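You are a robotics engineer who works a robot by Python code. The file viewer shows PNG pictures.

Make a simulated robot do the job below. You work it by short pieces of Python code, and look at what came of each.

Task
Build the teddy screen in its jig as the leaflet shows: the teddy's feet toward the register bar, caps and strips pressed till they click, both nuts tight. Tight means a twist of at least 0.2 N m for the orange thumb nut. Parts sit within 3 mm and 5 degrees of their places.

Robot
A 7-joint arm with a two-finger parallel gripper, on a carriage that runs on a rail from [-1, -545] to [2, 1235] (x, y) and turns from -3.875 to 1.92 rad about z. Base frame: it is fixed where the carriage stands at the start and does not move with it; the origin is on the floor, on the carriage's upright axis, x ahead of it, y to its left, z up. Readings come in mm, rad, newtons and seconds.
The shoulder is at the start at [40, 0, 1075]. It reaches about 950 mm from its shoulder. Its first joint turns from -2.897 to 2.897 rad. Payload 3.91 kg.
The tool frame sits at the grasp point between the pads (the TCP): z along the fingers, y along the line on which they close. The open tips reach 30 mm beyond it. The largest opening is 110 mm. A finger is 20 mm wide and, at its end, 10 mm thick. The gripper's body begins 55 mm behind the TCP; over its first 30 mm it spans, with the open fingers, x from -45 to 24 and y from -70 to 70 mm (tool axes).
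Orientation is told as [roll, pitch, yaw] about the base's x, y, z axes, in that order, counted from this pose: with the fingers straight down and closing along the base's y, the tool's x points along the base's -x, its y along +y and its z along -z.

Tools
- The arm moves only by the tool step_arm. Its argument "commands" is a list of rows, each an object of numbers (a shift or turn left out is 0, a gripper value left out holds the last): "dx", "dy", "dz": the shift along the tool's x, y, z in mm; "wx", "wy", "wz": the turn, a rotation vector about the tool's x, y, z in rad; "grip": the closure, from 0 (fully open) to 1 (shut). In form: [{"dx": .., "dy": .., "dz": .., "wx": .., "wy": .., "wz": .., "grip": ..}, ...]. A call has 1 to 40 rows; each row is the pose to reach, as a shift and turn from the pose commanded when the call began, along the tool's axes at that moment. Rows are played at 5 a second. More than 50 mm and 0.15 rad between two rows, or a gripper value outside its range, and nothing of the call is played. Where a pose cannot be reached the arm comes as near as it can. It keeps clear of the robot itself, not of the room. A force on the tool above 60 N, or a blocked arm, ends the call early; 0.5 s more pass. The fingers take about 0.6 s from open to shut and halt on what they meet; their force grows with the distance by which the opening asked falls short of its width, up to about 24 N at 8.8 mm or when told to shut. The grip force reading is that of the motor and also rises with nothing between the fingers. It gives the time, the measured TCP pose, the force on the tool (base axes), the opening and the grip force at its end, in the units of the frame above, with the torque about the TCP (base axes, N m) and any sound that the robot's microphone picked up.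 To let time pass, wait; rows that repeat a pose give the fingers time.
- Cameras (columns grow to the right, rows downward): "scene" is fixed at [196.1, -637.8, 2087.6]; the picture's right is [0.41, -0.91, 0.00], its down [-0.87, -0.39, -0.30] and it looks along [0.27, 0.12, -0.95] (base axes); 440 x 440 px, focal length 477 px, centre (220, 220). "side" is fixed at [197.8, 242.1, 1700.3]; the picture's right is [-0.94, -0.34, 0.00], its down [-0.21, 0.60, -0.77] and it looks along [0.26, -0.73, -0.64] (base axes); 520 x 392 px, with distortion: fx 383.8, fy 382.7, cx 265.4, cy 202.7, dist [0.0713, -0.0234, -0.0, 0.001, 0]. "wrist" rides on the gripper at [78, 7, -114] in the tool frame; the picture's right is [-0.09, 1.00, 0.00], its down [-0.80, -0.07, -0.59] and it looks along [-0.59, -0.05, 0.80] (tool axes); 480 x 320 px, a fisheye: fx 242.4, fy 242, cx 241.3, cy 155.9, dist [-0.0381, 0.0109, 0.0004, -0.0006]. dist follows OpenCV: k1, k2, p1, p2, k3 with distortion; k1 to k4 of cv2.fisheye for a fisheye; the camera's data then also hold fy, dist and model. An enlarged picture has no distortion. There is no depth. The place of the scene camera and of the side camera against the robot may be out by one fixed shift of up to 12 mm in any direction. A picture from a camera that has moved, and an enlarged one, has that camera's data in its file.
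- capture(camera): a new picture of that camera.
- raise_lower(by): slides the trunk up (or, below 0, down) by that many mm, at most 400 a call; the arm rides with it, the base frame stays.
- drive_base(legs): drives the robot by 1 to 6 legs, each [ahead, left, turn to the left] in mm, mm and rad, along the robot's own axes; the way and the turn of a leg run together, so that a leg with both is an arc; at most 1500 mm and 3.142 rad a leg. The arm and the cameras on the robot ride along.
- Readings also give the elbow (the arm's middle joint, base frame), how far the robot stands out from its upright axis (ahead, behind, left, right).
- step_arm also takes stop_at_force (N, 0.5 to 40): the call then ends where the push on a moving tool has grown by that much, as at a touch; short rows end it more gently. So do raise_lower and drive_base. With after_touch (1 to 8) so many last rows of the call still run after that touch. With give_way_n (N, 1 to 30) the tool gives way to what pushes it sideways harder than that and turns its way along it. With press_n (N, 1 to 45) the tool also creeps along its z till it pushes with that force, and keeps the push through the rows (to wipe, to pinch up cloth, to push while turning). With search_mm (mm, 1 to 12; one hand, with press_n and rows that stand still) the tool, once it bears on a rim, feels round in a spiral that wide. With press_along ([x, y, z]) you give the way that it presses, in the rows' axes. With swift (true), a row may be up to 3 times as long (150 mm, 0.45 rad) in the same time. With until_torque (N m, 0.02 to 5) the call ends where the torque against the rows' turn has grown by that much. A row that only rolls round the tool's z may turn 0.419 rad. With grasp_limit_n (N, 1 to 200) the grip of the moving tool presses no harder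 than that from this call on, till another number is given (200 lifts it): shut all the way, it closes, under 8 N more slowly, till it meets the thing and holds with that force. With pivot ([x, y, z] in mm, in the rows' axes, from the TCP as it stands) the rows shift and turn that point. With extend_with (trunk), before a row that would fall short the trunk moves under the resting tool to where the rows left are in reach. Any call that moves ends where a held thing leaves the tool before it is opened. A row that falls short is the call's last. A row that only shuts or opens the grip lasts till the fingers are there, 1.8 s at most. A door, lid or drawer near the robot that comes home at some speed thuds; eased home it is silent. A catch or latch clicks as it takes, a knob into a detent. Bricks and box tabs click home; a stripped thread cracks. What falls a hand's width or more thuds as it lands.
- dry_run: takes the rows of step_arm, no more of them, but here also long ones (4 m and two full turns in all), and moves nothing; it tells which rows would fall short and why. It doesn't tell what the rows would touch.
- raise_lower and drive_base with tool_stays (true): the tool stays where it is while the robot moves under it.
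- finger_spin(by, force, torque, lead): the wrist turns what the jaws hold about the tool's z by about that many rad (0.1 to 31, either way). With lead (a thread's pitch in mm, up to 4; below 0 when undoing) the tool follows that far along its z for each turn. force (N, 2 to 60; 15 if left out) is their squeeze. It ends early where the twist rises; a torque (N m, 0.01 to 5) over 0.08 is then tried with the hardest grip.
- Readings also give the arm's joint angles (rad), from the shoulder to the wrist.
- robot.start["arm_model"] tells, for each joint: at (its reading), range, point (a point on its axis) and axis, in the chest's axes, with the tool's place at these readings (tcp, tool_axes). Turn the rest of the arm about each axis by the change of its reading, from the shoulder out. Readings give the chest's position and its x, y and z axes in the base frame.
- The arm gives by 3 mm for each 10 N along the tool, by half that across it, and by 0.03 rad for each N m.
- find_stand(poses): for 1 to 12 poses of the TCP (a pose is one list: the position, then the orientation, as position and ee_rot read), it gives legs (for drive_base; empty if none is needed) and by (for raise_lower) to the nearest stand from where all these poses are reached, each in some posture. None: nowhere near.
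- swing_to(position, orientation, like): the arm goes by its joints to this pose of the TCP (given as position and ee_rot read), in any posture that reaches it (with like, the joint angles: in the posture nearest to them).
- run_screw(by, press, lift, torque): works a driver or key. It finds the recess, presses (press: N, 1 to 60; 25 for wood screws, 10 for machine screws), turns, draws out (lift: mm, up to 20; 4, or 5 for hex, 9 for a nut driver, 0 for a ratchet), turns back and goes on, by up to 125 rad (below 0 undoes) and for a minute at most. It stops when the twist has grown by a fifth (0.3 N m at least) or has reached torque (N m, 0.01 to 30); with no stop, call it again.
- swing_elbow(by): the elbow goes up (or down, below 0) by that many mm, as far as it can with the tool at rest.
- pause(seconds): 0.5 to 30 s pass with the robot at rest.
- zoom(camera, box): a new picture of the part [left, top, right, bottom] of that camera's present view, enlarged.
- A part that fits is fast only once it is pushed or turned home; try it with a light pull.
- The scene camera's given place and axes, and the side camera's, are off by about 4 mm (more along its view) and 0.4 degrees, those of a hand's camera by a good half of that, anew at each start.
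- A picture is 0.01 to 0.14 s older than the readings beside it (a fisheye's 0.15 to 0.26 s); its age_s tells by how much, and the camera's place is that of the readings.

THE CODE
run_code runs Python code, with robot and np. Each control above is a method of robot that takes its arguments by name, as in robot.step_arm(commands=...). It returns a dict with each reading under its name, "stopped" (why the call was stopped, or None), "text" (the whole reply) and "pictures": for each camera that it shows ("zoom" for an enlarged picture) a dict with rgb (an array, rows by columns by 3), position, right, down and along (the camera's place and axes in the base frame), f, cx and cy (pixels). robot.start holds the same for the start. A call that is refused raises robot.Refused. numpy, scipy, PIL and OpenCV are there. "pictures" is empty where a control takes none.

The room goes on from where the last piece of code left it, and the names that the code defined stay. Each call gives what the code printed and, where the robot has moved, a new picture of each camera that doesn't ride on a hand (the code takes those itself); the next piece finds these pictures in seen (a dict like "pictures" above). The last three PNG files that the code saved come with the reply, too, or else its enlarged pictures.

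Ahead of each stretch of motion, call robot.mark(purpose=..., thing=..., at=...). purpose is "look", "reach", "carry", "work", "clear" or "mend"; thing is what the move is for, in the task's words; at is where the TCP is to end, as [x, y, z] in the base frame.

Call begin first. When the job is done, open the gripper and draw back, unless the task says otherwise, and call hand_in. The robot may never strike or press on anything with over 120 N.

Request:
begin()

```text
The code runs in /workdir/runs/start0.
time_s: 0.0
position: [53.3, -425.3, 1126.7]
ee_rot: [0.0, -0.001, -0.001]
ft_force: [-0.5, -0.7, 0.5]
torque: [0.02, -0.03, -0.01]
gripper_width: 109.6
finger_force: 0.0
joint angles: [0.944, 0.147, -0.654, 1.881, 0.098, 1.145, -1.634]
elbow: [72.9, -82.3, 1447.2]
trunk travel left (down, up): [-520.0, 70.0]
robot x, y, heading: [0.8, -0.2, -0.004]
stands out: [209.0, 209.0, 1445.0, 755.0]
chest position: [-0.2, 0.6, 1075.5]
chest axes: [[1.0, 0.0, 0.0], [0.0, 1.0, 0.0], [0.0, 0.0, 1.0]]
at 0 s; pictures: scene, side
```

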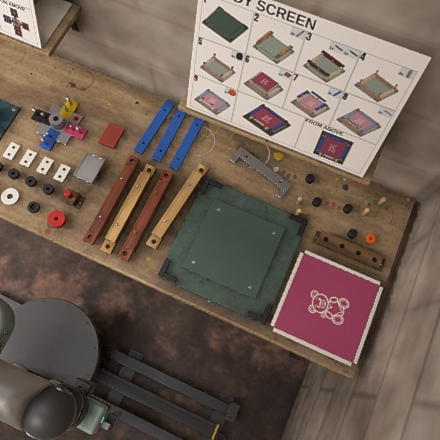

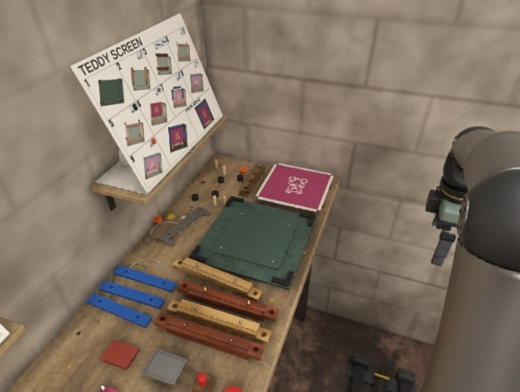

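```python
from PIL import Image
import cv2, json
print({k:v for k,v in robot.start.items() if k not in('pictures',)})
def save(p,name):
    Image.fromarray(p['rgb']).save(name)
def Z(cam,box,name=None):
    r=robot.zoom(camera=cam,box=box)
    p=r['pictures']['zoom']
    if name: save(p,name)
    return p
p=Z('scene',[180,0,435,185],'l1.png'); print(p['rgb'].shape,{k:v for k,v in p.items() if k!='rgb'})
p=Z('side',[65,5,235,200],'l2.png')
```

```text
{'stopped': None, 'text': 'time_s: 0.0\nposition: [53.3, -425.3, 1126.7]\nee_rot: [0.0, -0.001, -0.001]\nft_force: [-0.5, -0.7, 0.5]\ntorque: [0.02, -0.03, -0.01]\ngripper_width: 109.6\nfinger_force: 0.0\njoint angles: [0.944, 0.147, -0.654, 1.881, 0.098, 1.145, -1.634]\nelbow: [72.9, -82.3, 1447.2]\ntrunk travel left (down, up): [-520.0, 70.0]\nrobot x, y, heading: [0.8, -0.2, -0.004]\nstands out: [209.0, 209.0, 1445.0, 755.0]\nchest position: [-0.2, 0.6, 1075.5]\nchest axes: [[1.0, 0.0, 0.0], [0.0, 1.0, 0.0], [0.0, 0.0, 1.0]]', 'time_s': 0.0, 'position': [53.3, -425.3, 1126.7], 'ee_rot': [0.0, -0.001, -0.001], 'ft_force': [-0.5, -0.7, 0.5], 'torque': [0.02, -0.03, -0.01], 'gripper_width': 109.6, 'finger_force': 0.0, 'joint angles': [0.944, 0.147, -0.654, 1.881, 0.098, 1.145, -1.634], 'elbow': [72.9, -82.3, 1447.2], 'trunk travel left (down, up)': [-520.0, 70.0], 'robot x, y, heading': [0.8, -0.2, -0.004], 'stands out': [209.0, 209.0, 1445.0, 755.0], 'chest position': [-0.2, 0.6, 1075.5], 'chest axes': [[1.0, 0.0, 0.0], [0.0, 1.0, 0.0], [0.0, 0.0, 1.0]], 'arm_model': {'at': [0.94422, 0.14626, -0.65415, 1.88164, 0.09739, 1.14529, -1.63345], 'range': [[-2.86234, 2.86234], [-1.46608, 2.05949], [-2.56563, 2.56563], [0.03491, 2.56563], [-2.86234, 2.86234], [-2.00713, 2.00713], [-3.00197, 3.00197]], 'point': [[40.0, 0.0, -160.0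], [40.0, 0.0, 0.0], [49.7, -13.5, 112.8], [71.2, -82.4, 371.6], [67.4, -202.9, 358.3], [53.4, -425.4, 257.2], [53.3, -425.4, 187.2]], 'axis': [[0.0, 0.0, -1.0], [0.8101, 0.5863, 0.0], [0.0855, -0.1181, 0.9893], [0.9958, -0.0224, -0.0887], [-0.0572, -0.9091, -0.4127], [0.998, -0.0628, -0.0001], [-0.0001, 0.0, -1.0]], 'slides': [False, False, False, False, False, False, False], 'tcp': [53.3, -425.4, 52.2], 'tool_axes': [[-1.0, 0.0002, 0.0001], [0.0002, 1.0, 0.0], [-0.0001, 0.0, -1.0]]}}
(440, 440, 3) {'position': array([ 196.1, -637.8, 2087.6]), 'right': array([ 0.4088, -0.9126,  0.    ]), 'down': array([-0.8712, -0.3902, -0.2979]), 'along': array([ 0.2719,  0.1218, -0.9546]), 'f': 822.5, 'cx': 69.0, 'cy': 379.6, 'age_s': 0.077}
at 0 s; pictures: l1.png, l2.png
```

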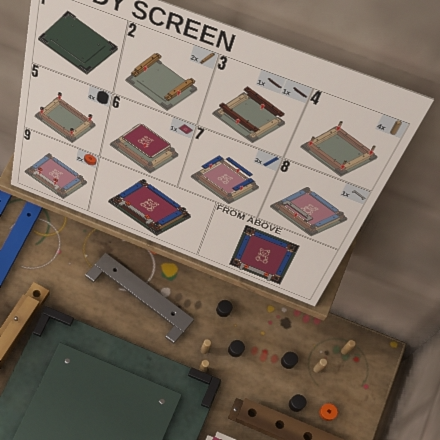

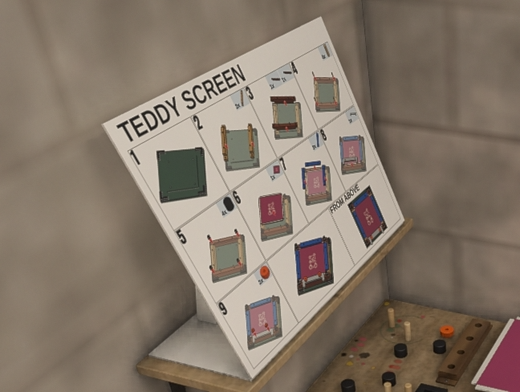

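```python
def up(im,s=2): return cv2.resize(im,None,fx=s,fy=s,interpolation=cv2.INTER_CUBIC)
cs=[(225,25),(273,44),(323,63),(375,84),(218,66),(263,83),(310,101),(357,121),(212,100),(267,120),(332,143)]
ims=[]
for c in cs:
    h=30
    y0=max(0,c[1]-h)
    p=Z('scene',[c[0]-h,y0,c[0]+h,y0+2*h]); ims.append(p['rgb'])
ims.append(ims[0]*0)
def grid(ims,n):
    ims=list(ims)
    while len(ims)%n: ims.append(ims[0]*0)
    return np.vstack([np.hstack(ims[i:i+n]) for i in range(0,len(ims),n)])
Image.fromarray(up(grid(ims[:4],2),1.5)).save('a.png')
Image.fromarray(up(grid(ims[4:8],2),1.5)).save('b.png')
Image.fromarray(up(grid(ims[8:],2),1.5)).save('c.png')
```

```text
at 0 s; pictures: a.png, b.png, c.png
```

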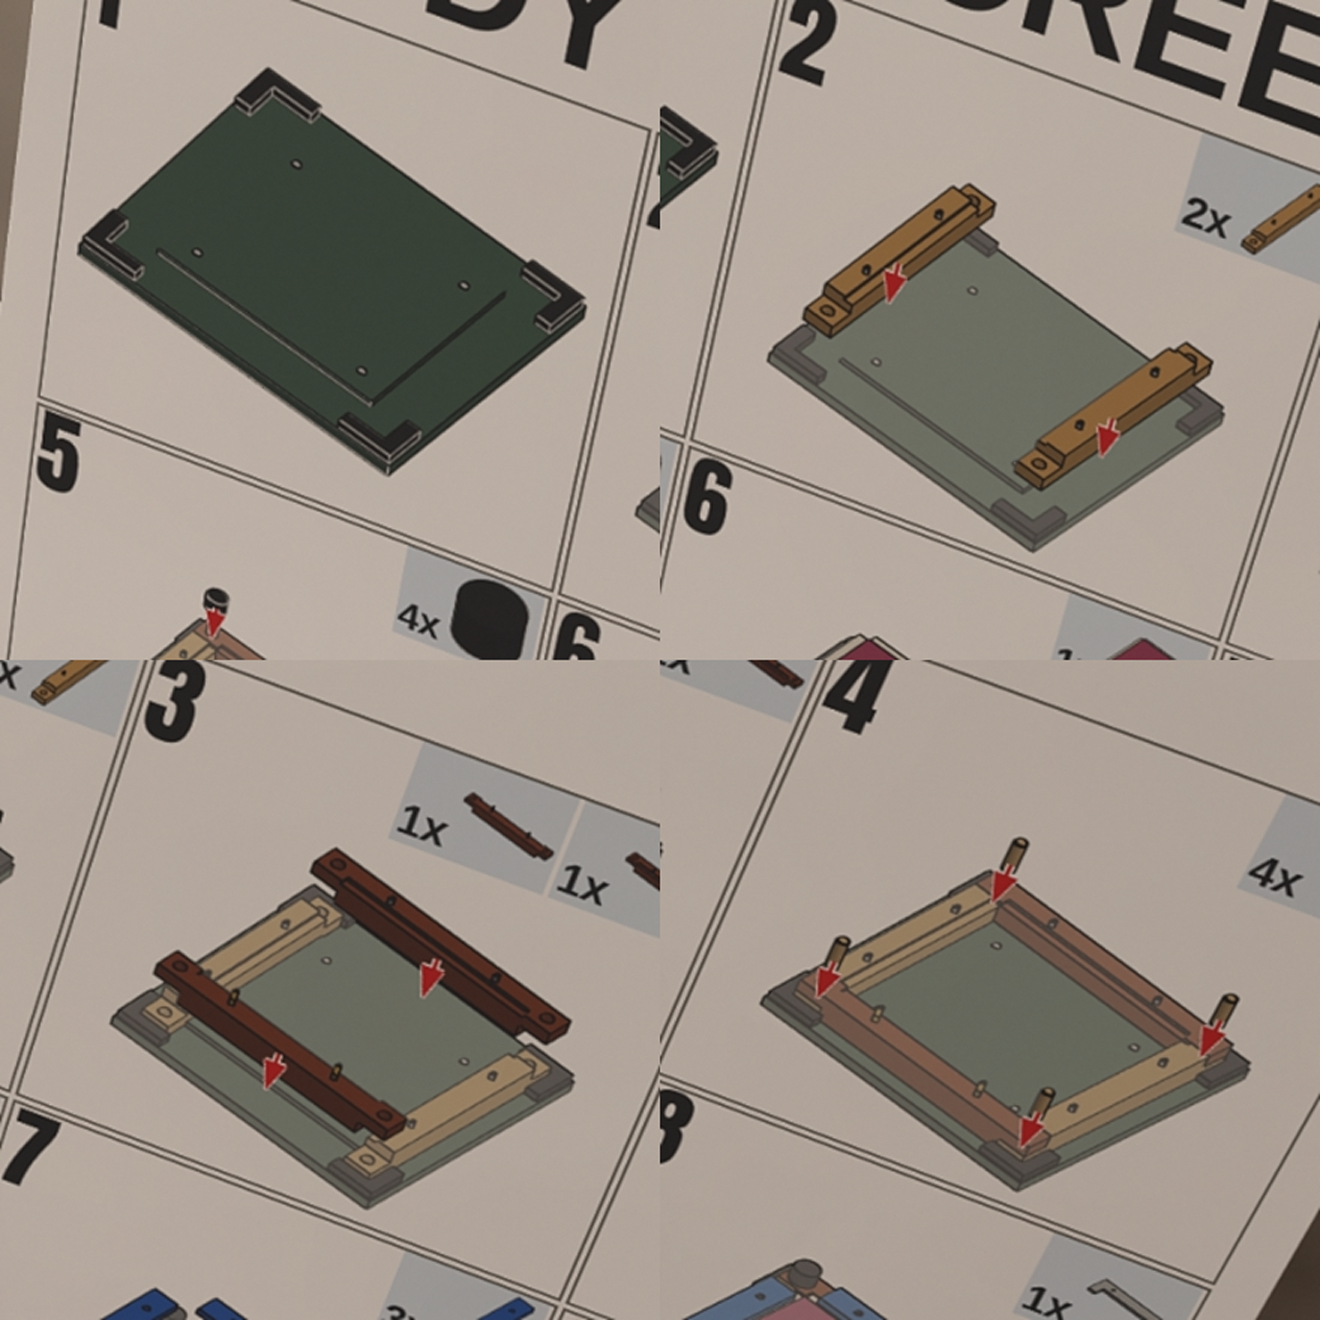

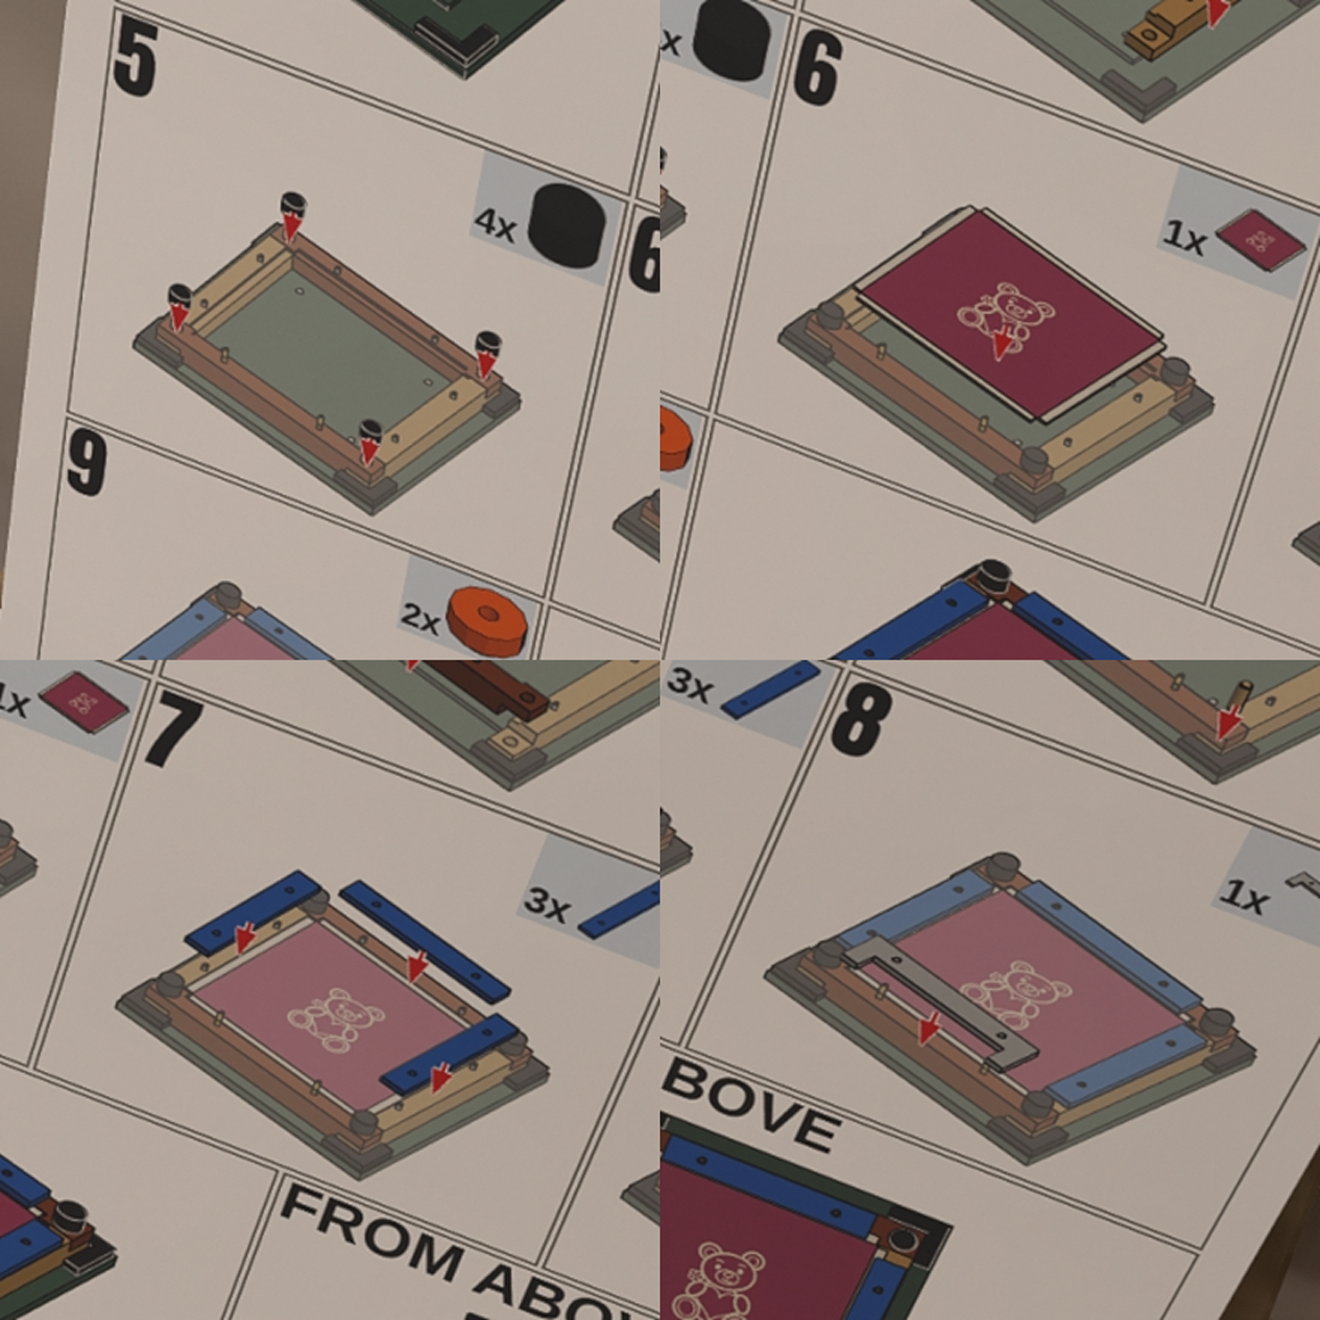

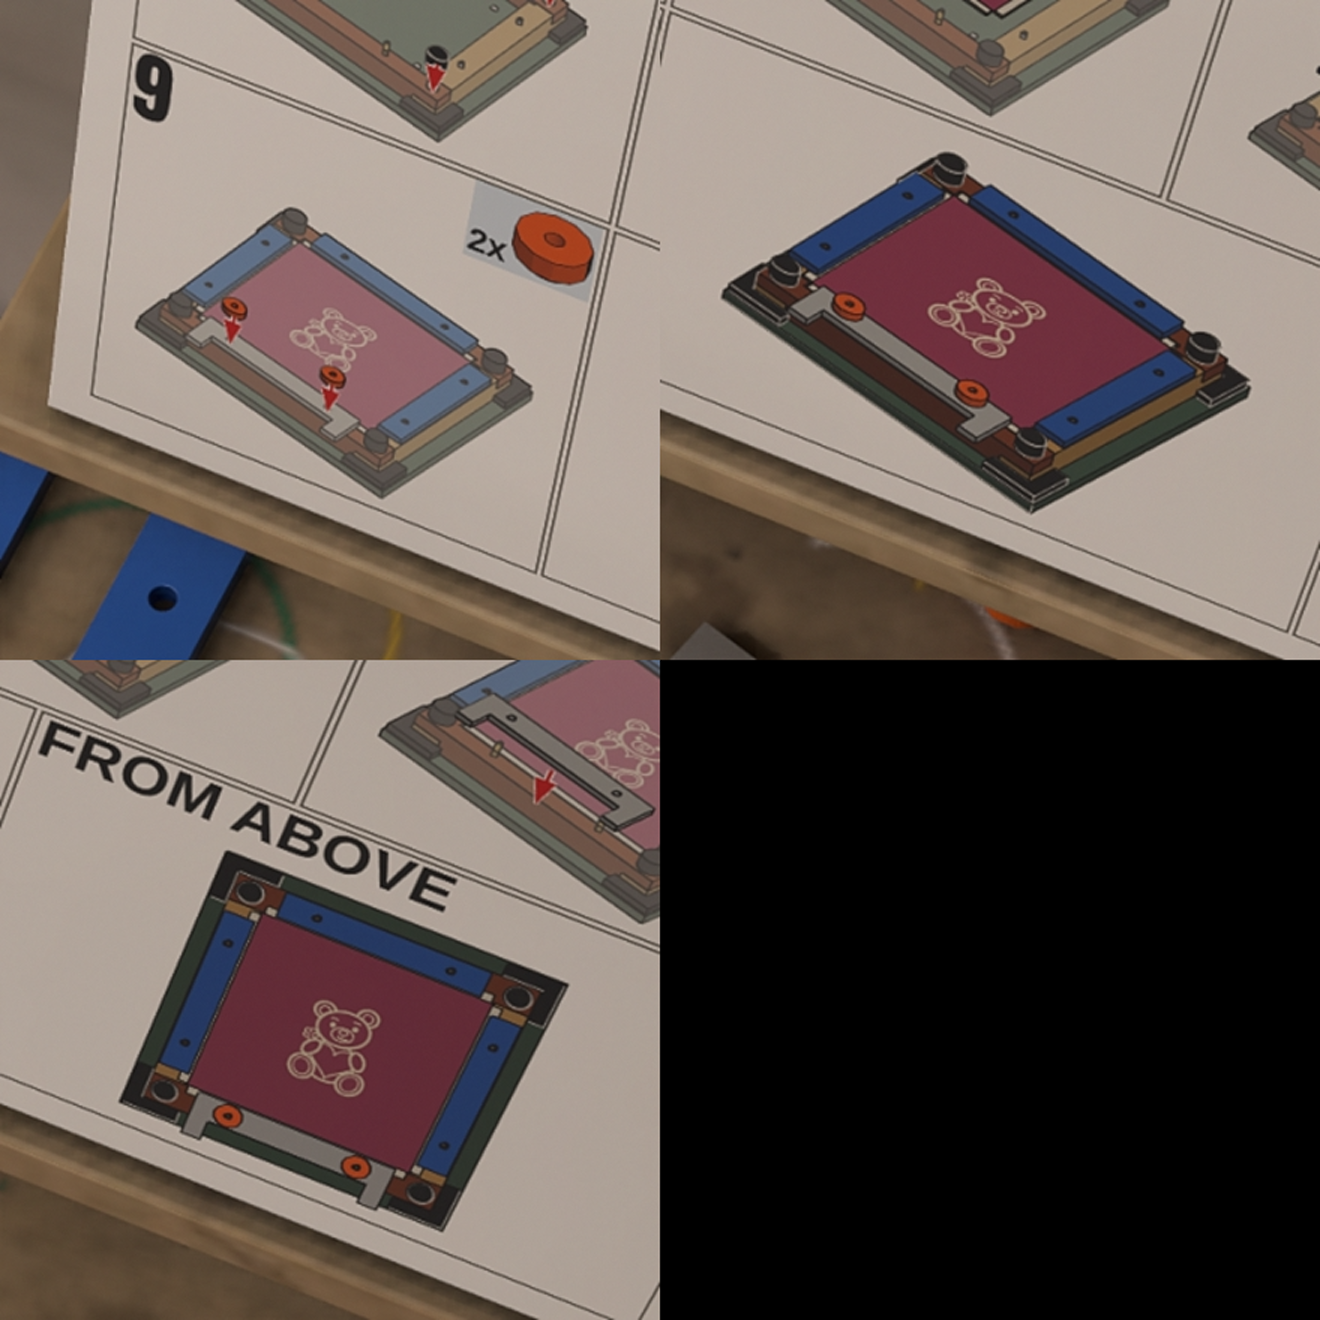

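```python
p=Z('scene',[75,90,225,270]); Image.fromarray(up(p['rgb'],2.5)).save('a.png');print(p['rgb'].shape,p['f'],p['cx'],p['cy'])
p=Z('scene',[220,120,410,290]); Image.fromarray(up(p['rgb'],2.5)).save('b.png')
p=Z('scene',[150,170,390,380]); Image.fromarray(up(p['rgb'],2.5)).save('c.png')
```

```text
(440, 440, 3) 1165.1 391.1 317.8
at 0 s; pictures: a.png, b.png, c.png
```

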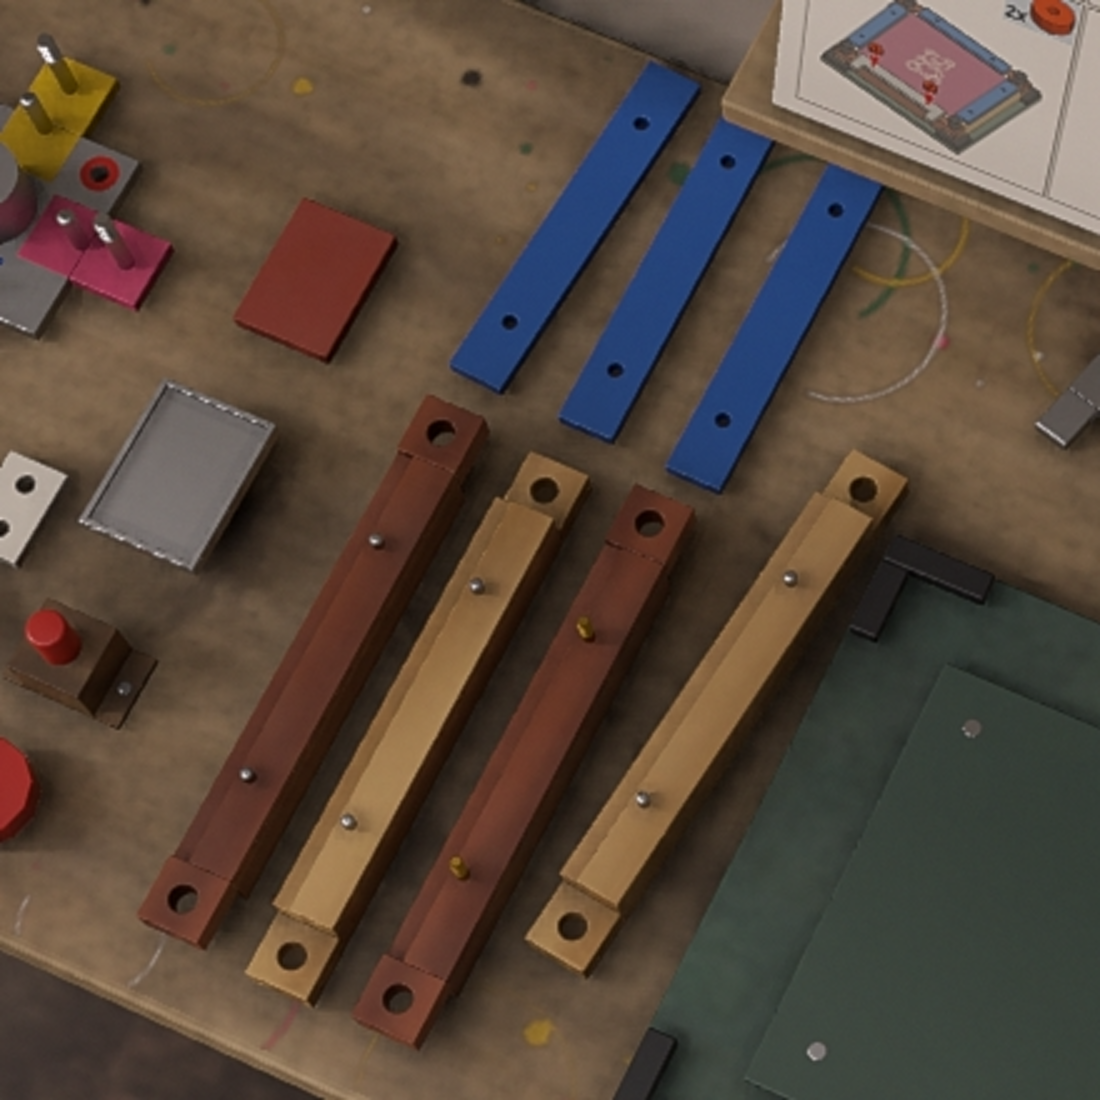

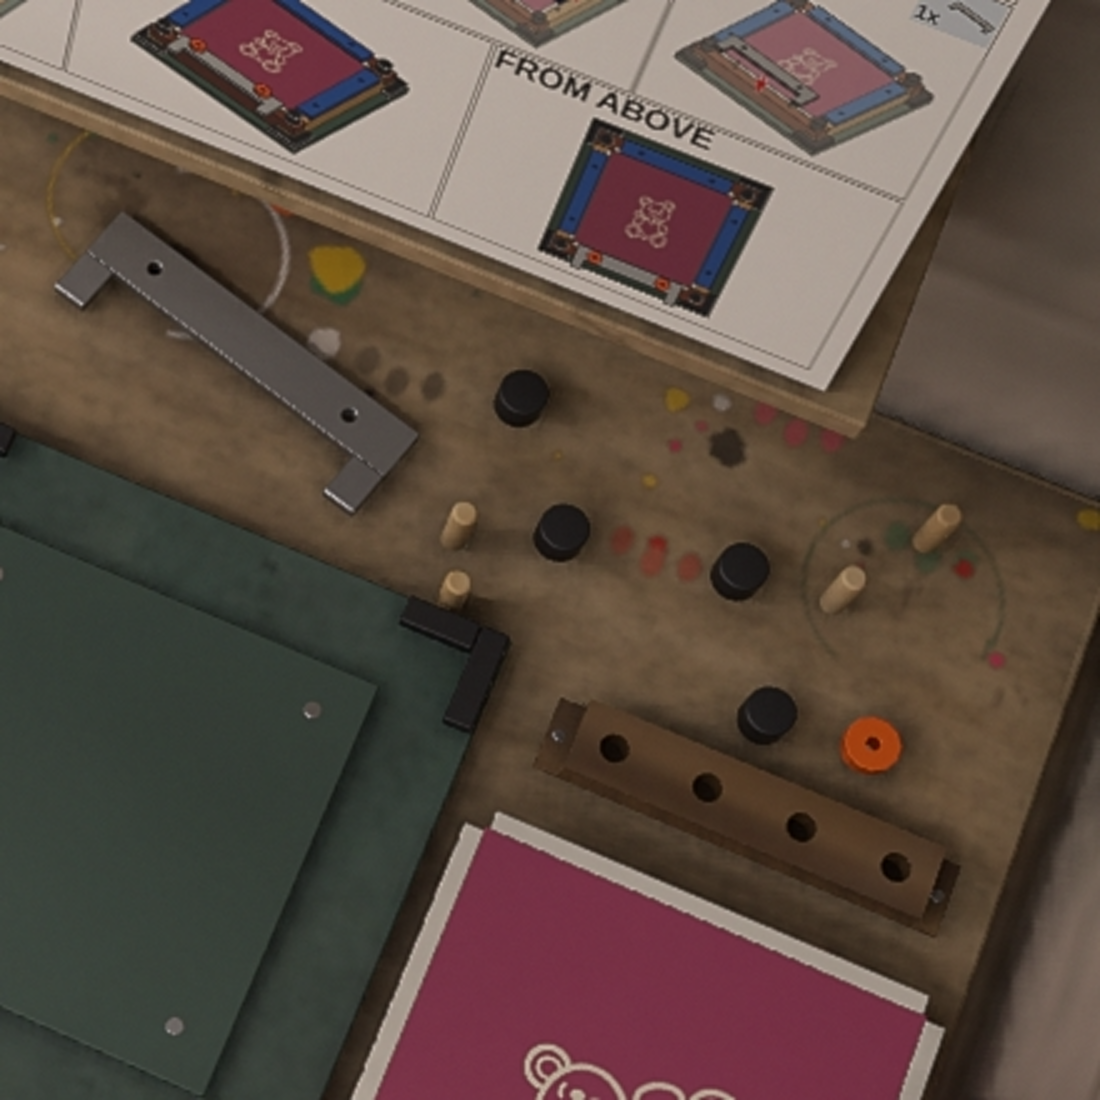

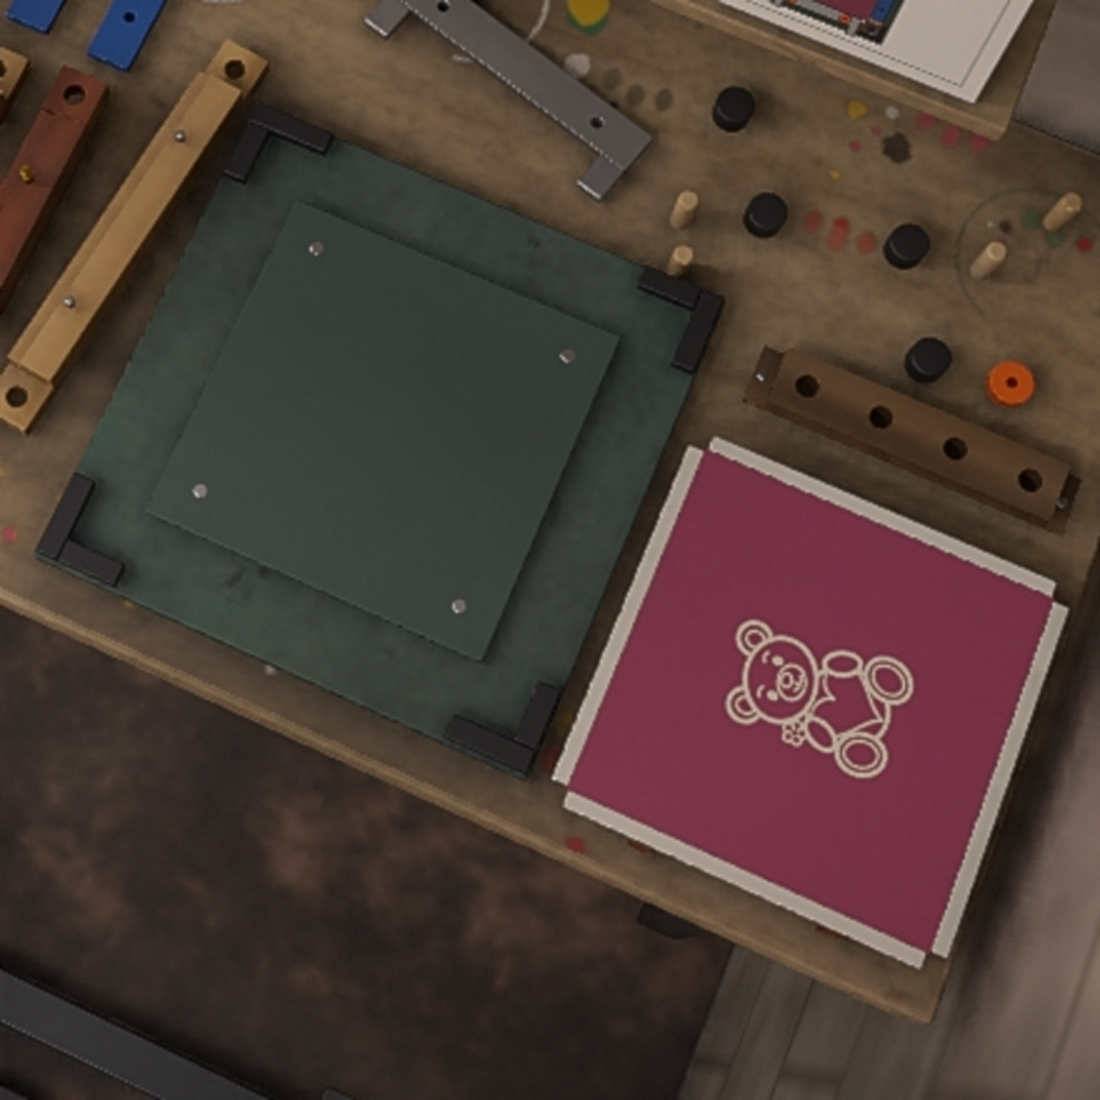

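```python
p=Z('side',[140,250,290,365]); Image.fromarray(up(p['rgb'],2.5)).save('a.png');print(p['rgb'].shape,{k:v for k,v in p.items() if k!='rgb'})
p=Z('side',[140,150,270,250]); Image.fromarray(up(p['rgb'],2.5)).save('b.png')
p=Z('side',[185,155,345,290]); Image.fromarray(up(p['rgb'],2.5)).save('c.png')
```

```text
(392, 520, 3) {'position': array([ 197.8,  242.1, 1700.3]), 'right': array([-0.9414, -0.3373,  0.    ]), 'down': array([-0.2148,  0.5996, -0.7709]), 'along': array([ 0.26  , -0.7257, -0.6369]), 'f': 1321.6, 'cx': 432.0, 'cy': -162.2, 'age_s': 0.059}
at 0 s; pictures: a.png, b.png, c.png
```

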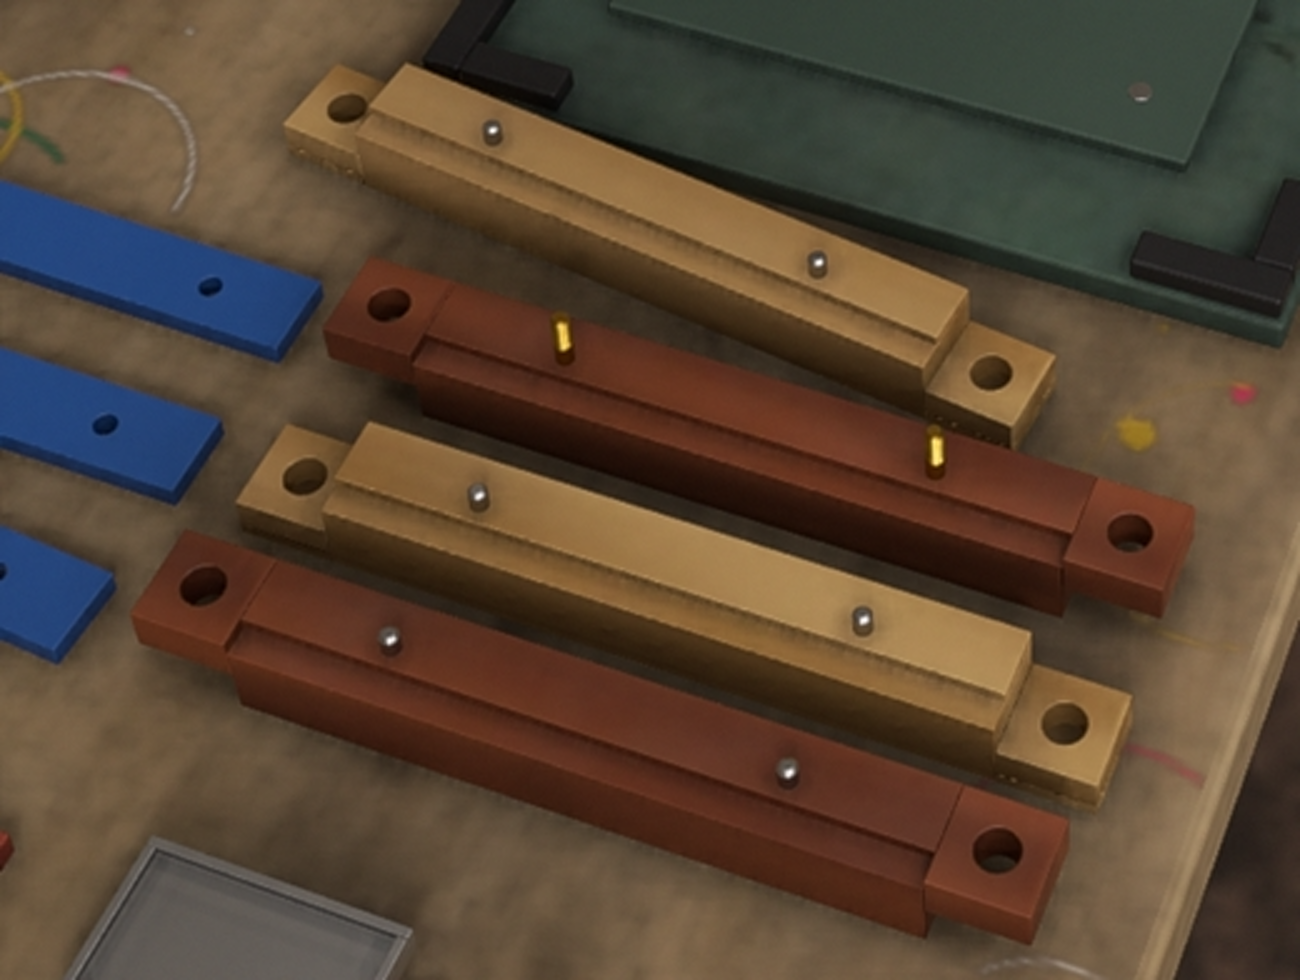

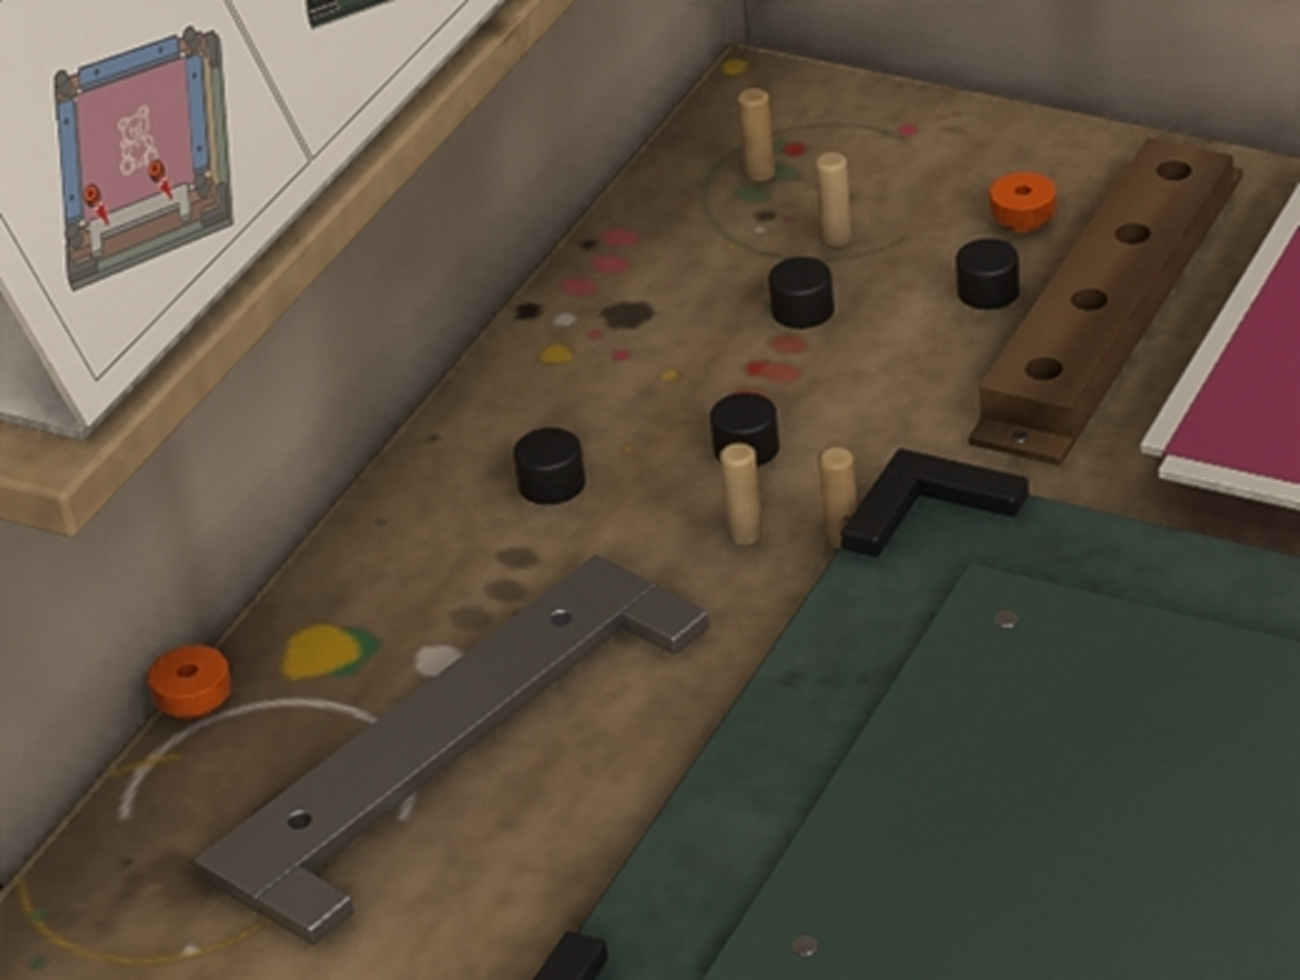

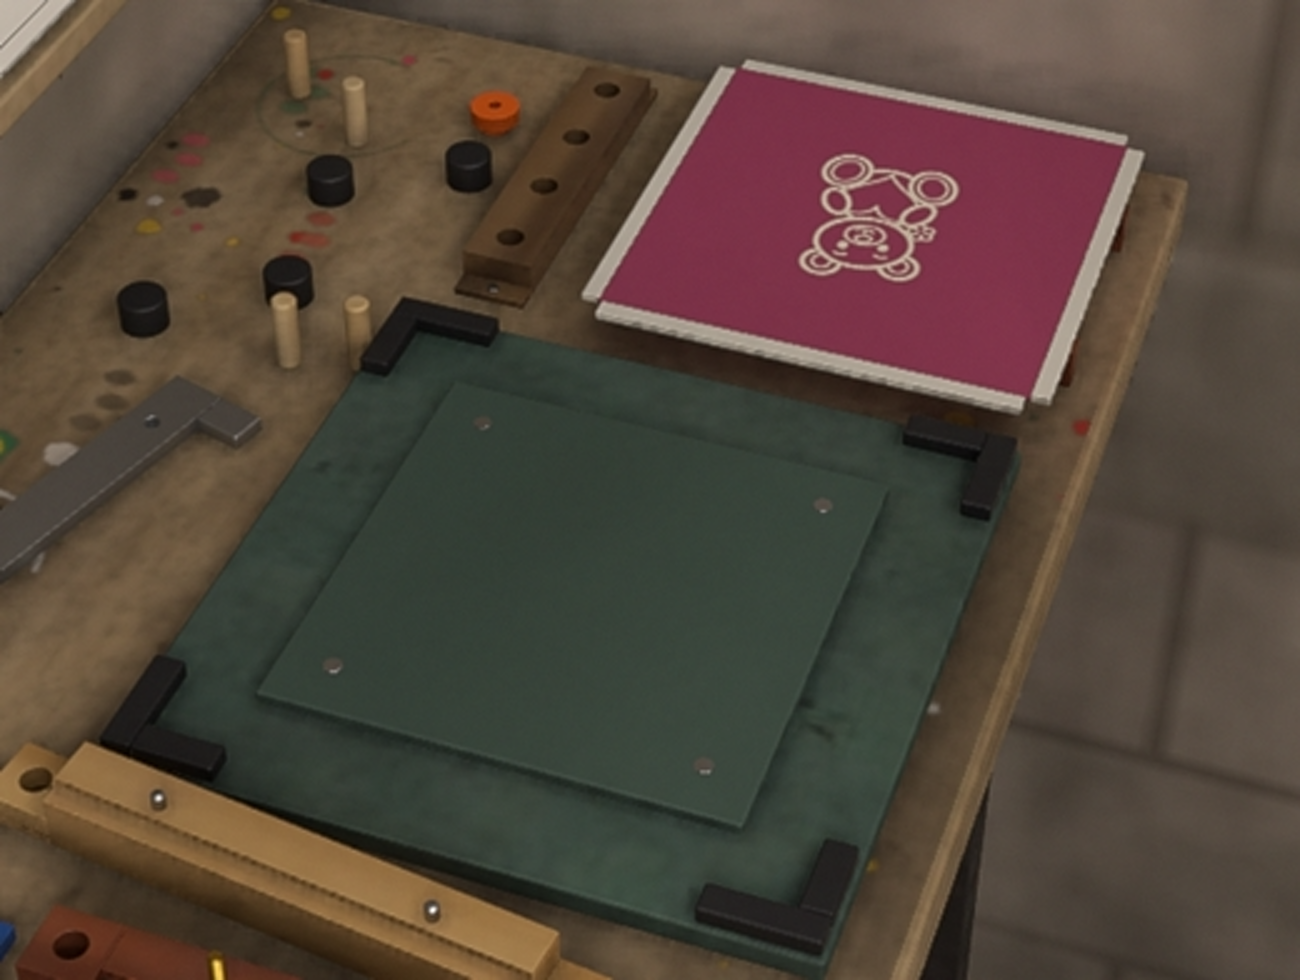

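```python
import pickle
def cam_of(p): return dict(pos=np.array(p['position'],float),R=np.array([p['right'],p['down'],p['along']],float),f=float(p['f']),fy=float(p.get('fy',p['f'])),cx=float(p['cx']),cy=float(p['cy']),rgb=p['rgb'],dist=p.get('dist'),model=p.get('model'))
def mosaic(cam,box,S=6):
    W,H=(440,440) if cam=='scene' else (520,392)
    tw,th=W/S,H/S
    xs=np.arange(box[0],box[2],tw*0.9); ys=np.arange(box[1],box[3],th*0.9)
    tiles=[]
    for y in ys:
        for x in xs:
            x0=min(x,W-tw); y0=min(y,H-th)
            tiles.append(cam_of(Z(cam,[float(x0),float(y0),float(x0+tw),float(y0+th)])))
    F=np.mean([t['f'] for t in tiles])
    ext=[]
    for t in tiles:
        h,w=t['rgb'].shape[:2]
        ext.append([(-t['cx'])*F/t['f'],(-t['cy'])*F/t['f'],(w-t['cx'])*F/t['f'],(h-t['cy'])*F/t['f']])
    ext=np.array(ext); cx=-np.floor(ext[:,0].min()); cy=-np.floor(ext[:,1].min())
    Wd=int(ext[:,2].max()+cx); Hd=int(ext[:,3].max()+cy)
    acc=np.zeros((Hd,Wd,3),np.float32); wt=np.zeros((Hd,Wd),np.float32)
    for t in tiles:
        s=F/t['f']; h,w=t['rgb'].shape[:2]
        # pixel-centre coords: assume u = index+0.5
        M=np.array([[s,0,(0.5-t['cx'])*s+cx-0.5],[0,s,(0.5-t['cy'])*s+cy-0.5]])
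        wy=np.minimum(np.arange(h)+.1,h-np.arange(h)-.9); wx=np.minimum(np.arange(w)+.1,w-np.arange(w)-.9)
        ww=np.clip(np.minimum(wy[:,None],wx[None,:]),0.01,25).astype(np.float32)
        a=cv2.warpAffine(t['rgb'].astype(np.float32),M,(Wd,Hd),flags=cv2.INTER_CUBIC,borderMode=cv2.BORDER_REPLICATE)
        b=cv2.warpAffine(ww,M,(Wd,Hd))
        acc+=a*b[...,None]; wt+=b
    im=np.clip(acc/np.maximum(wt,1e-6)[...,None],0,255).astype(np.uint8)
    c=dict(tiles[0]); c.update(f=F,fy=F,cx=cx,cy=cy,rgb=im,dist=None,model=None)
    return c
MS=mosaic('scene',[70,85,400,370]); MD=mosaic('side',[75,140,340,365])
pickle.dump((MS,MD),open('mos0.pkl','wb'))
print(MS['rgb'].shape,MS['f'],MS['cx'],MS['cy'],MD['rgb'].shape,MD['f'],MD['cx'],MD['cy'])
Image.fromarray(MS['rgb']).save('a.png');Image.fromarray(MD['rgb']).save('b.png')
r=robot.capture(camera='wrist'); p=r['pictures']['wrist']; print({k:v for k,v in p.items() if k!='rgb'}); Image.fromarray(up(p['rgb'])).save('c.png')
```

```text
(2025, 2025, 3) 2861.1999999999994 901.0 811.0 (1446, 1916, 3) 2309.51875 1136.0 378.0
{'position': array([ -24.8, -419.2, 1240.6]), 'right': array([0.0864, 0.9963, 0.0011]), 'down': array([ 0.8008, -0.0701,  0.5948]), 'along': array([ 0.5926, -0.0505, -0.8039]), 'f': 242.4, 'cx': 241.3, 'cy': 155.9, 'fy': 242.0, 'dist': array([-0.0381,  0.0109,  0.0004, -0.0006]), 'model': 'fisheye', 'age_s': 0.158}
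at 0 s; pictures: b.png, c.png
```

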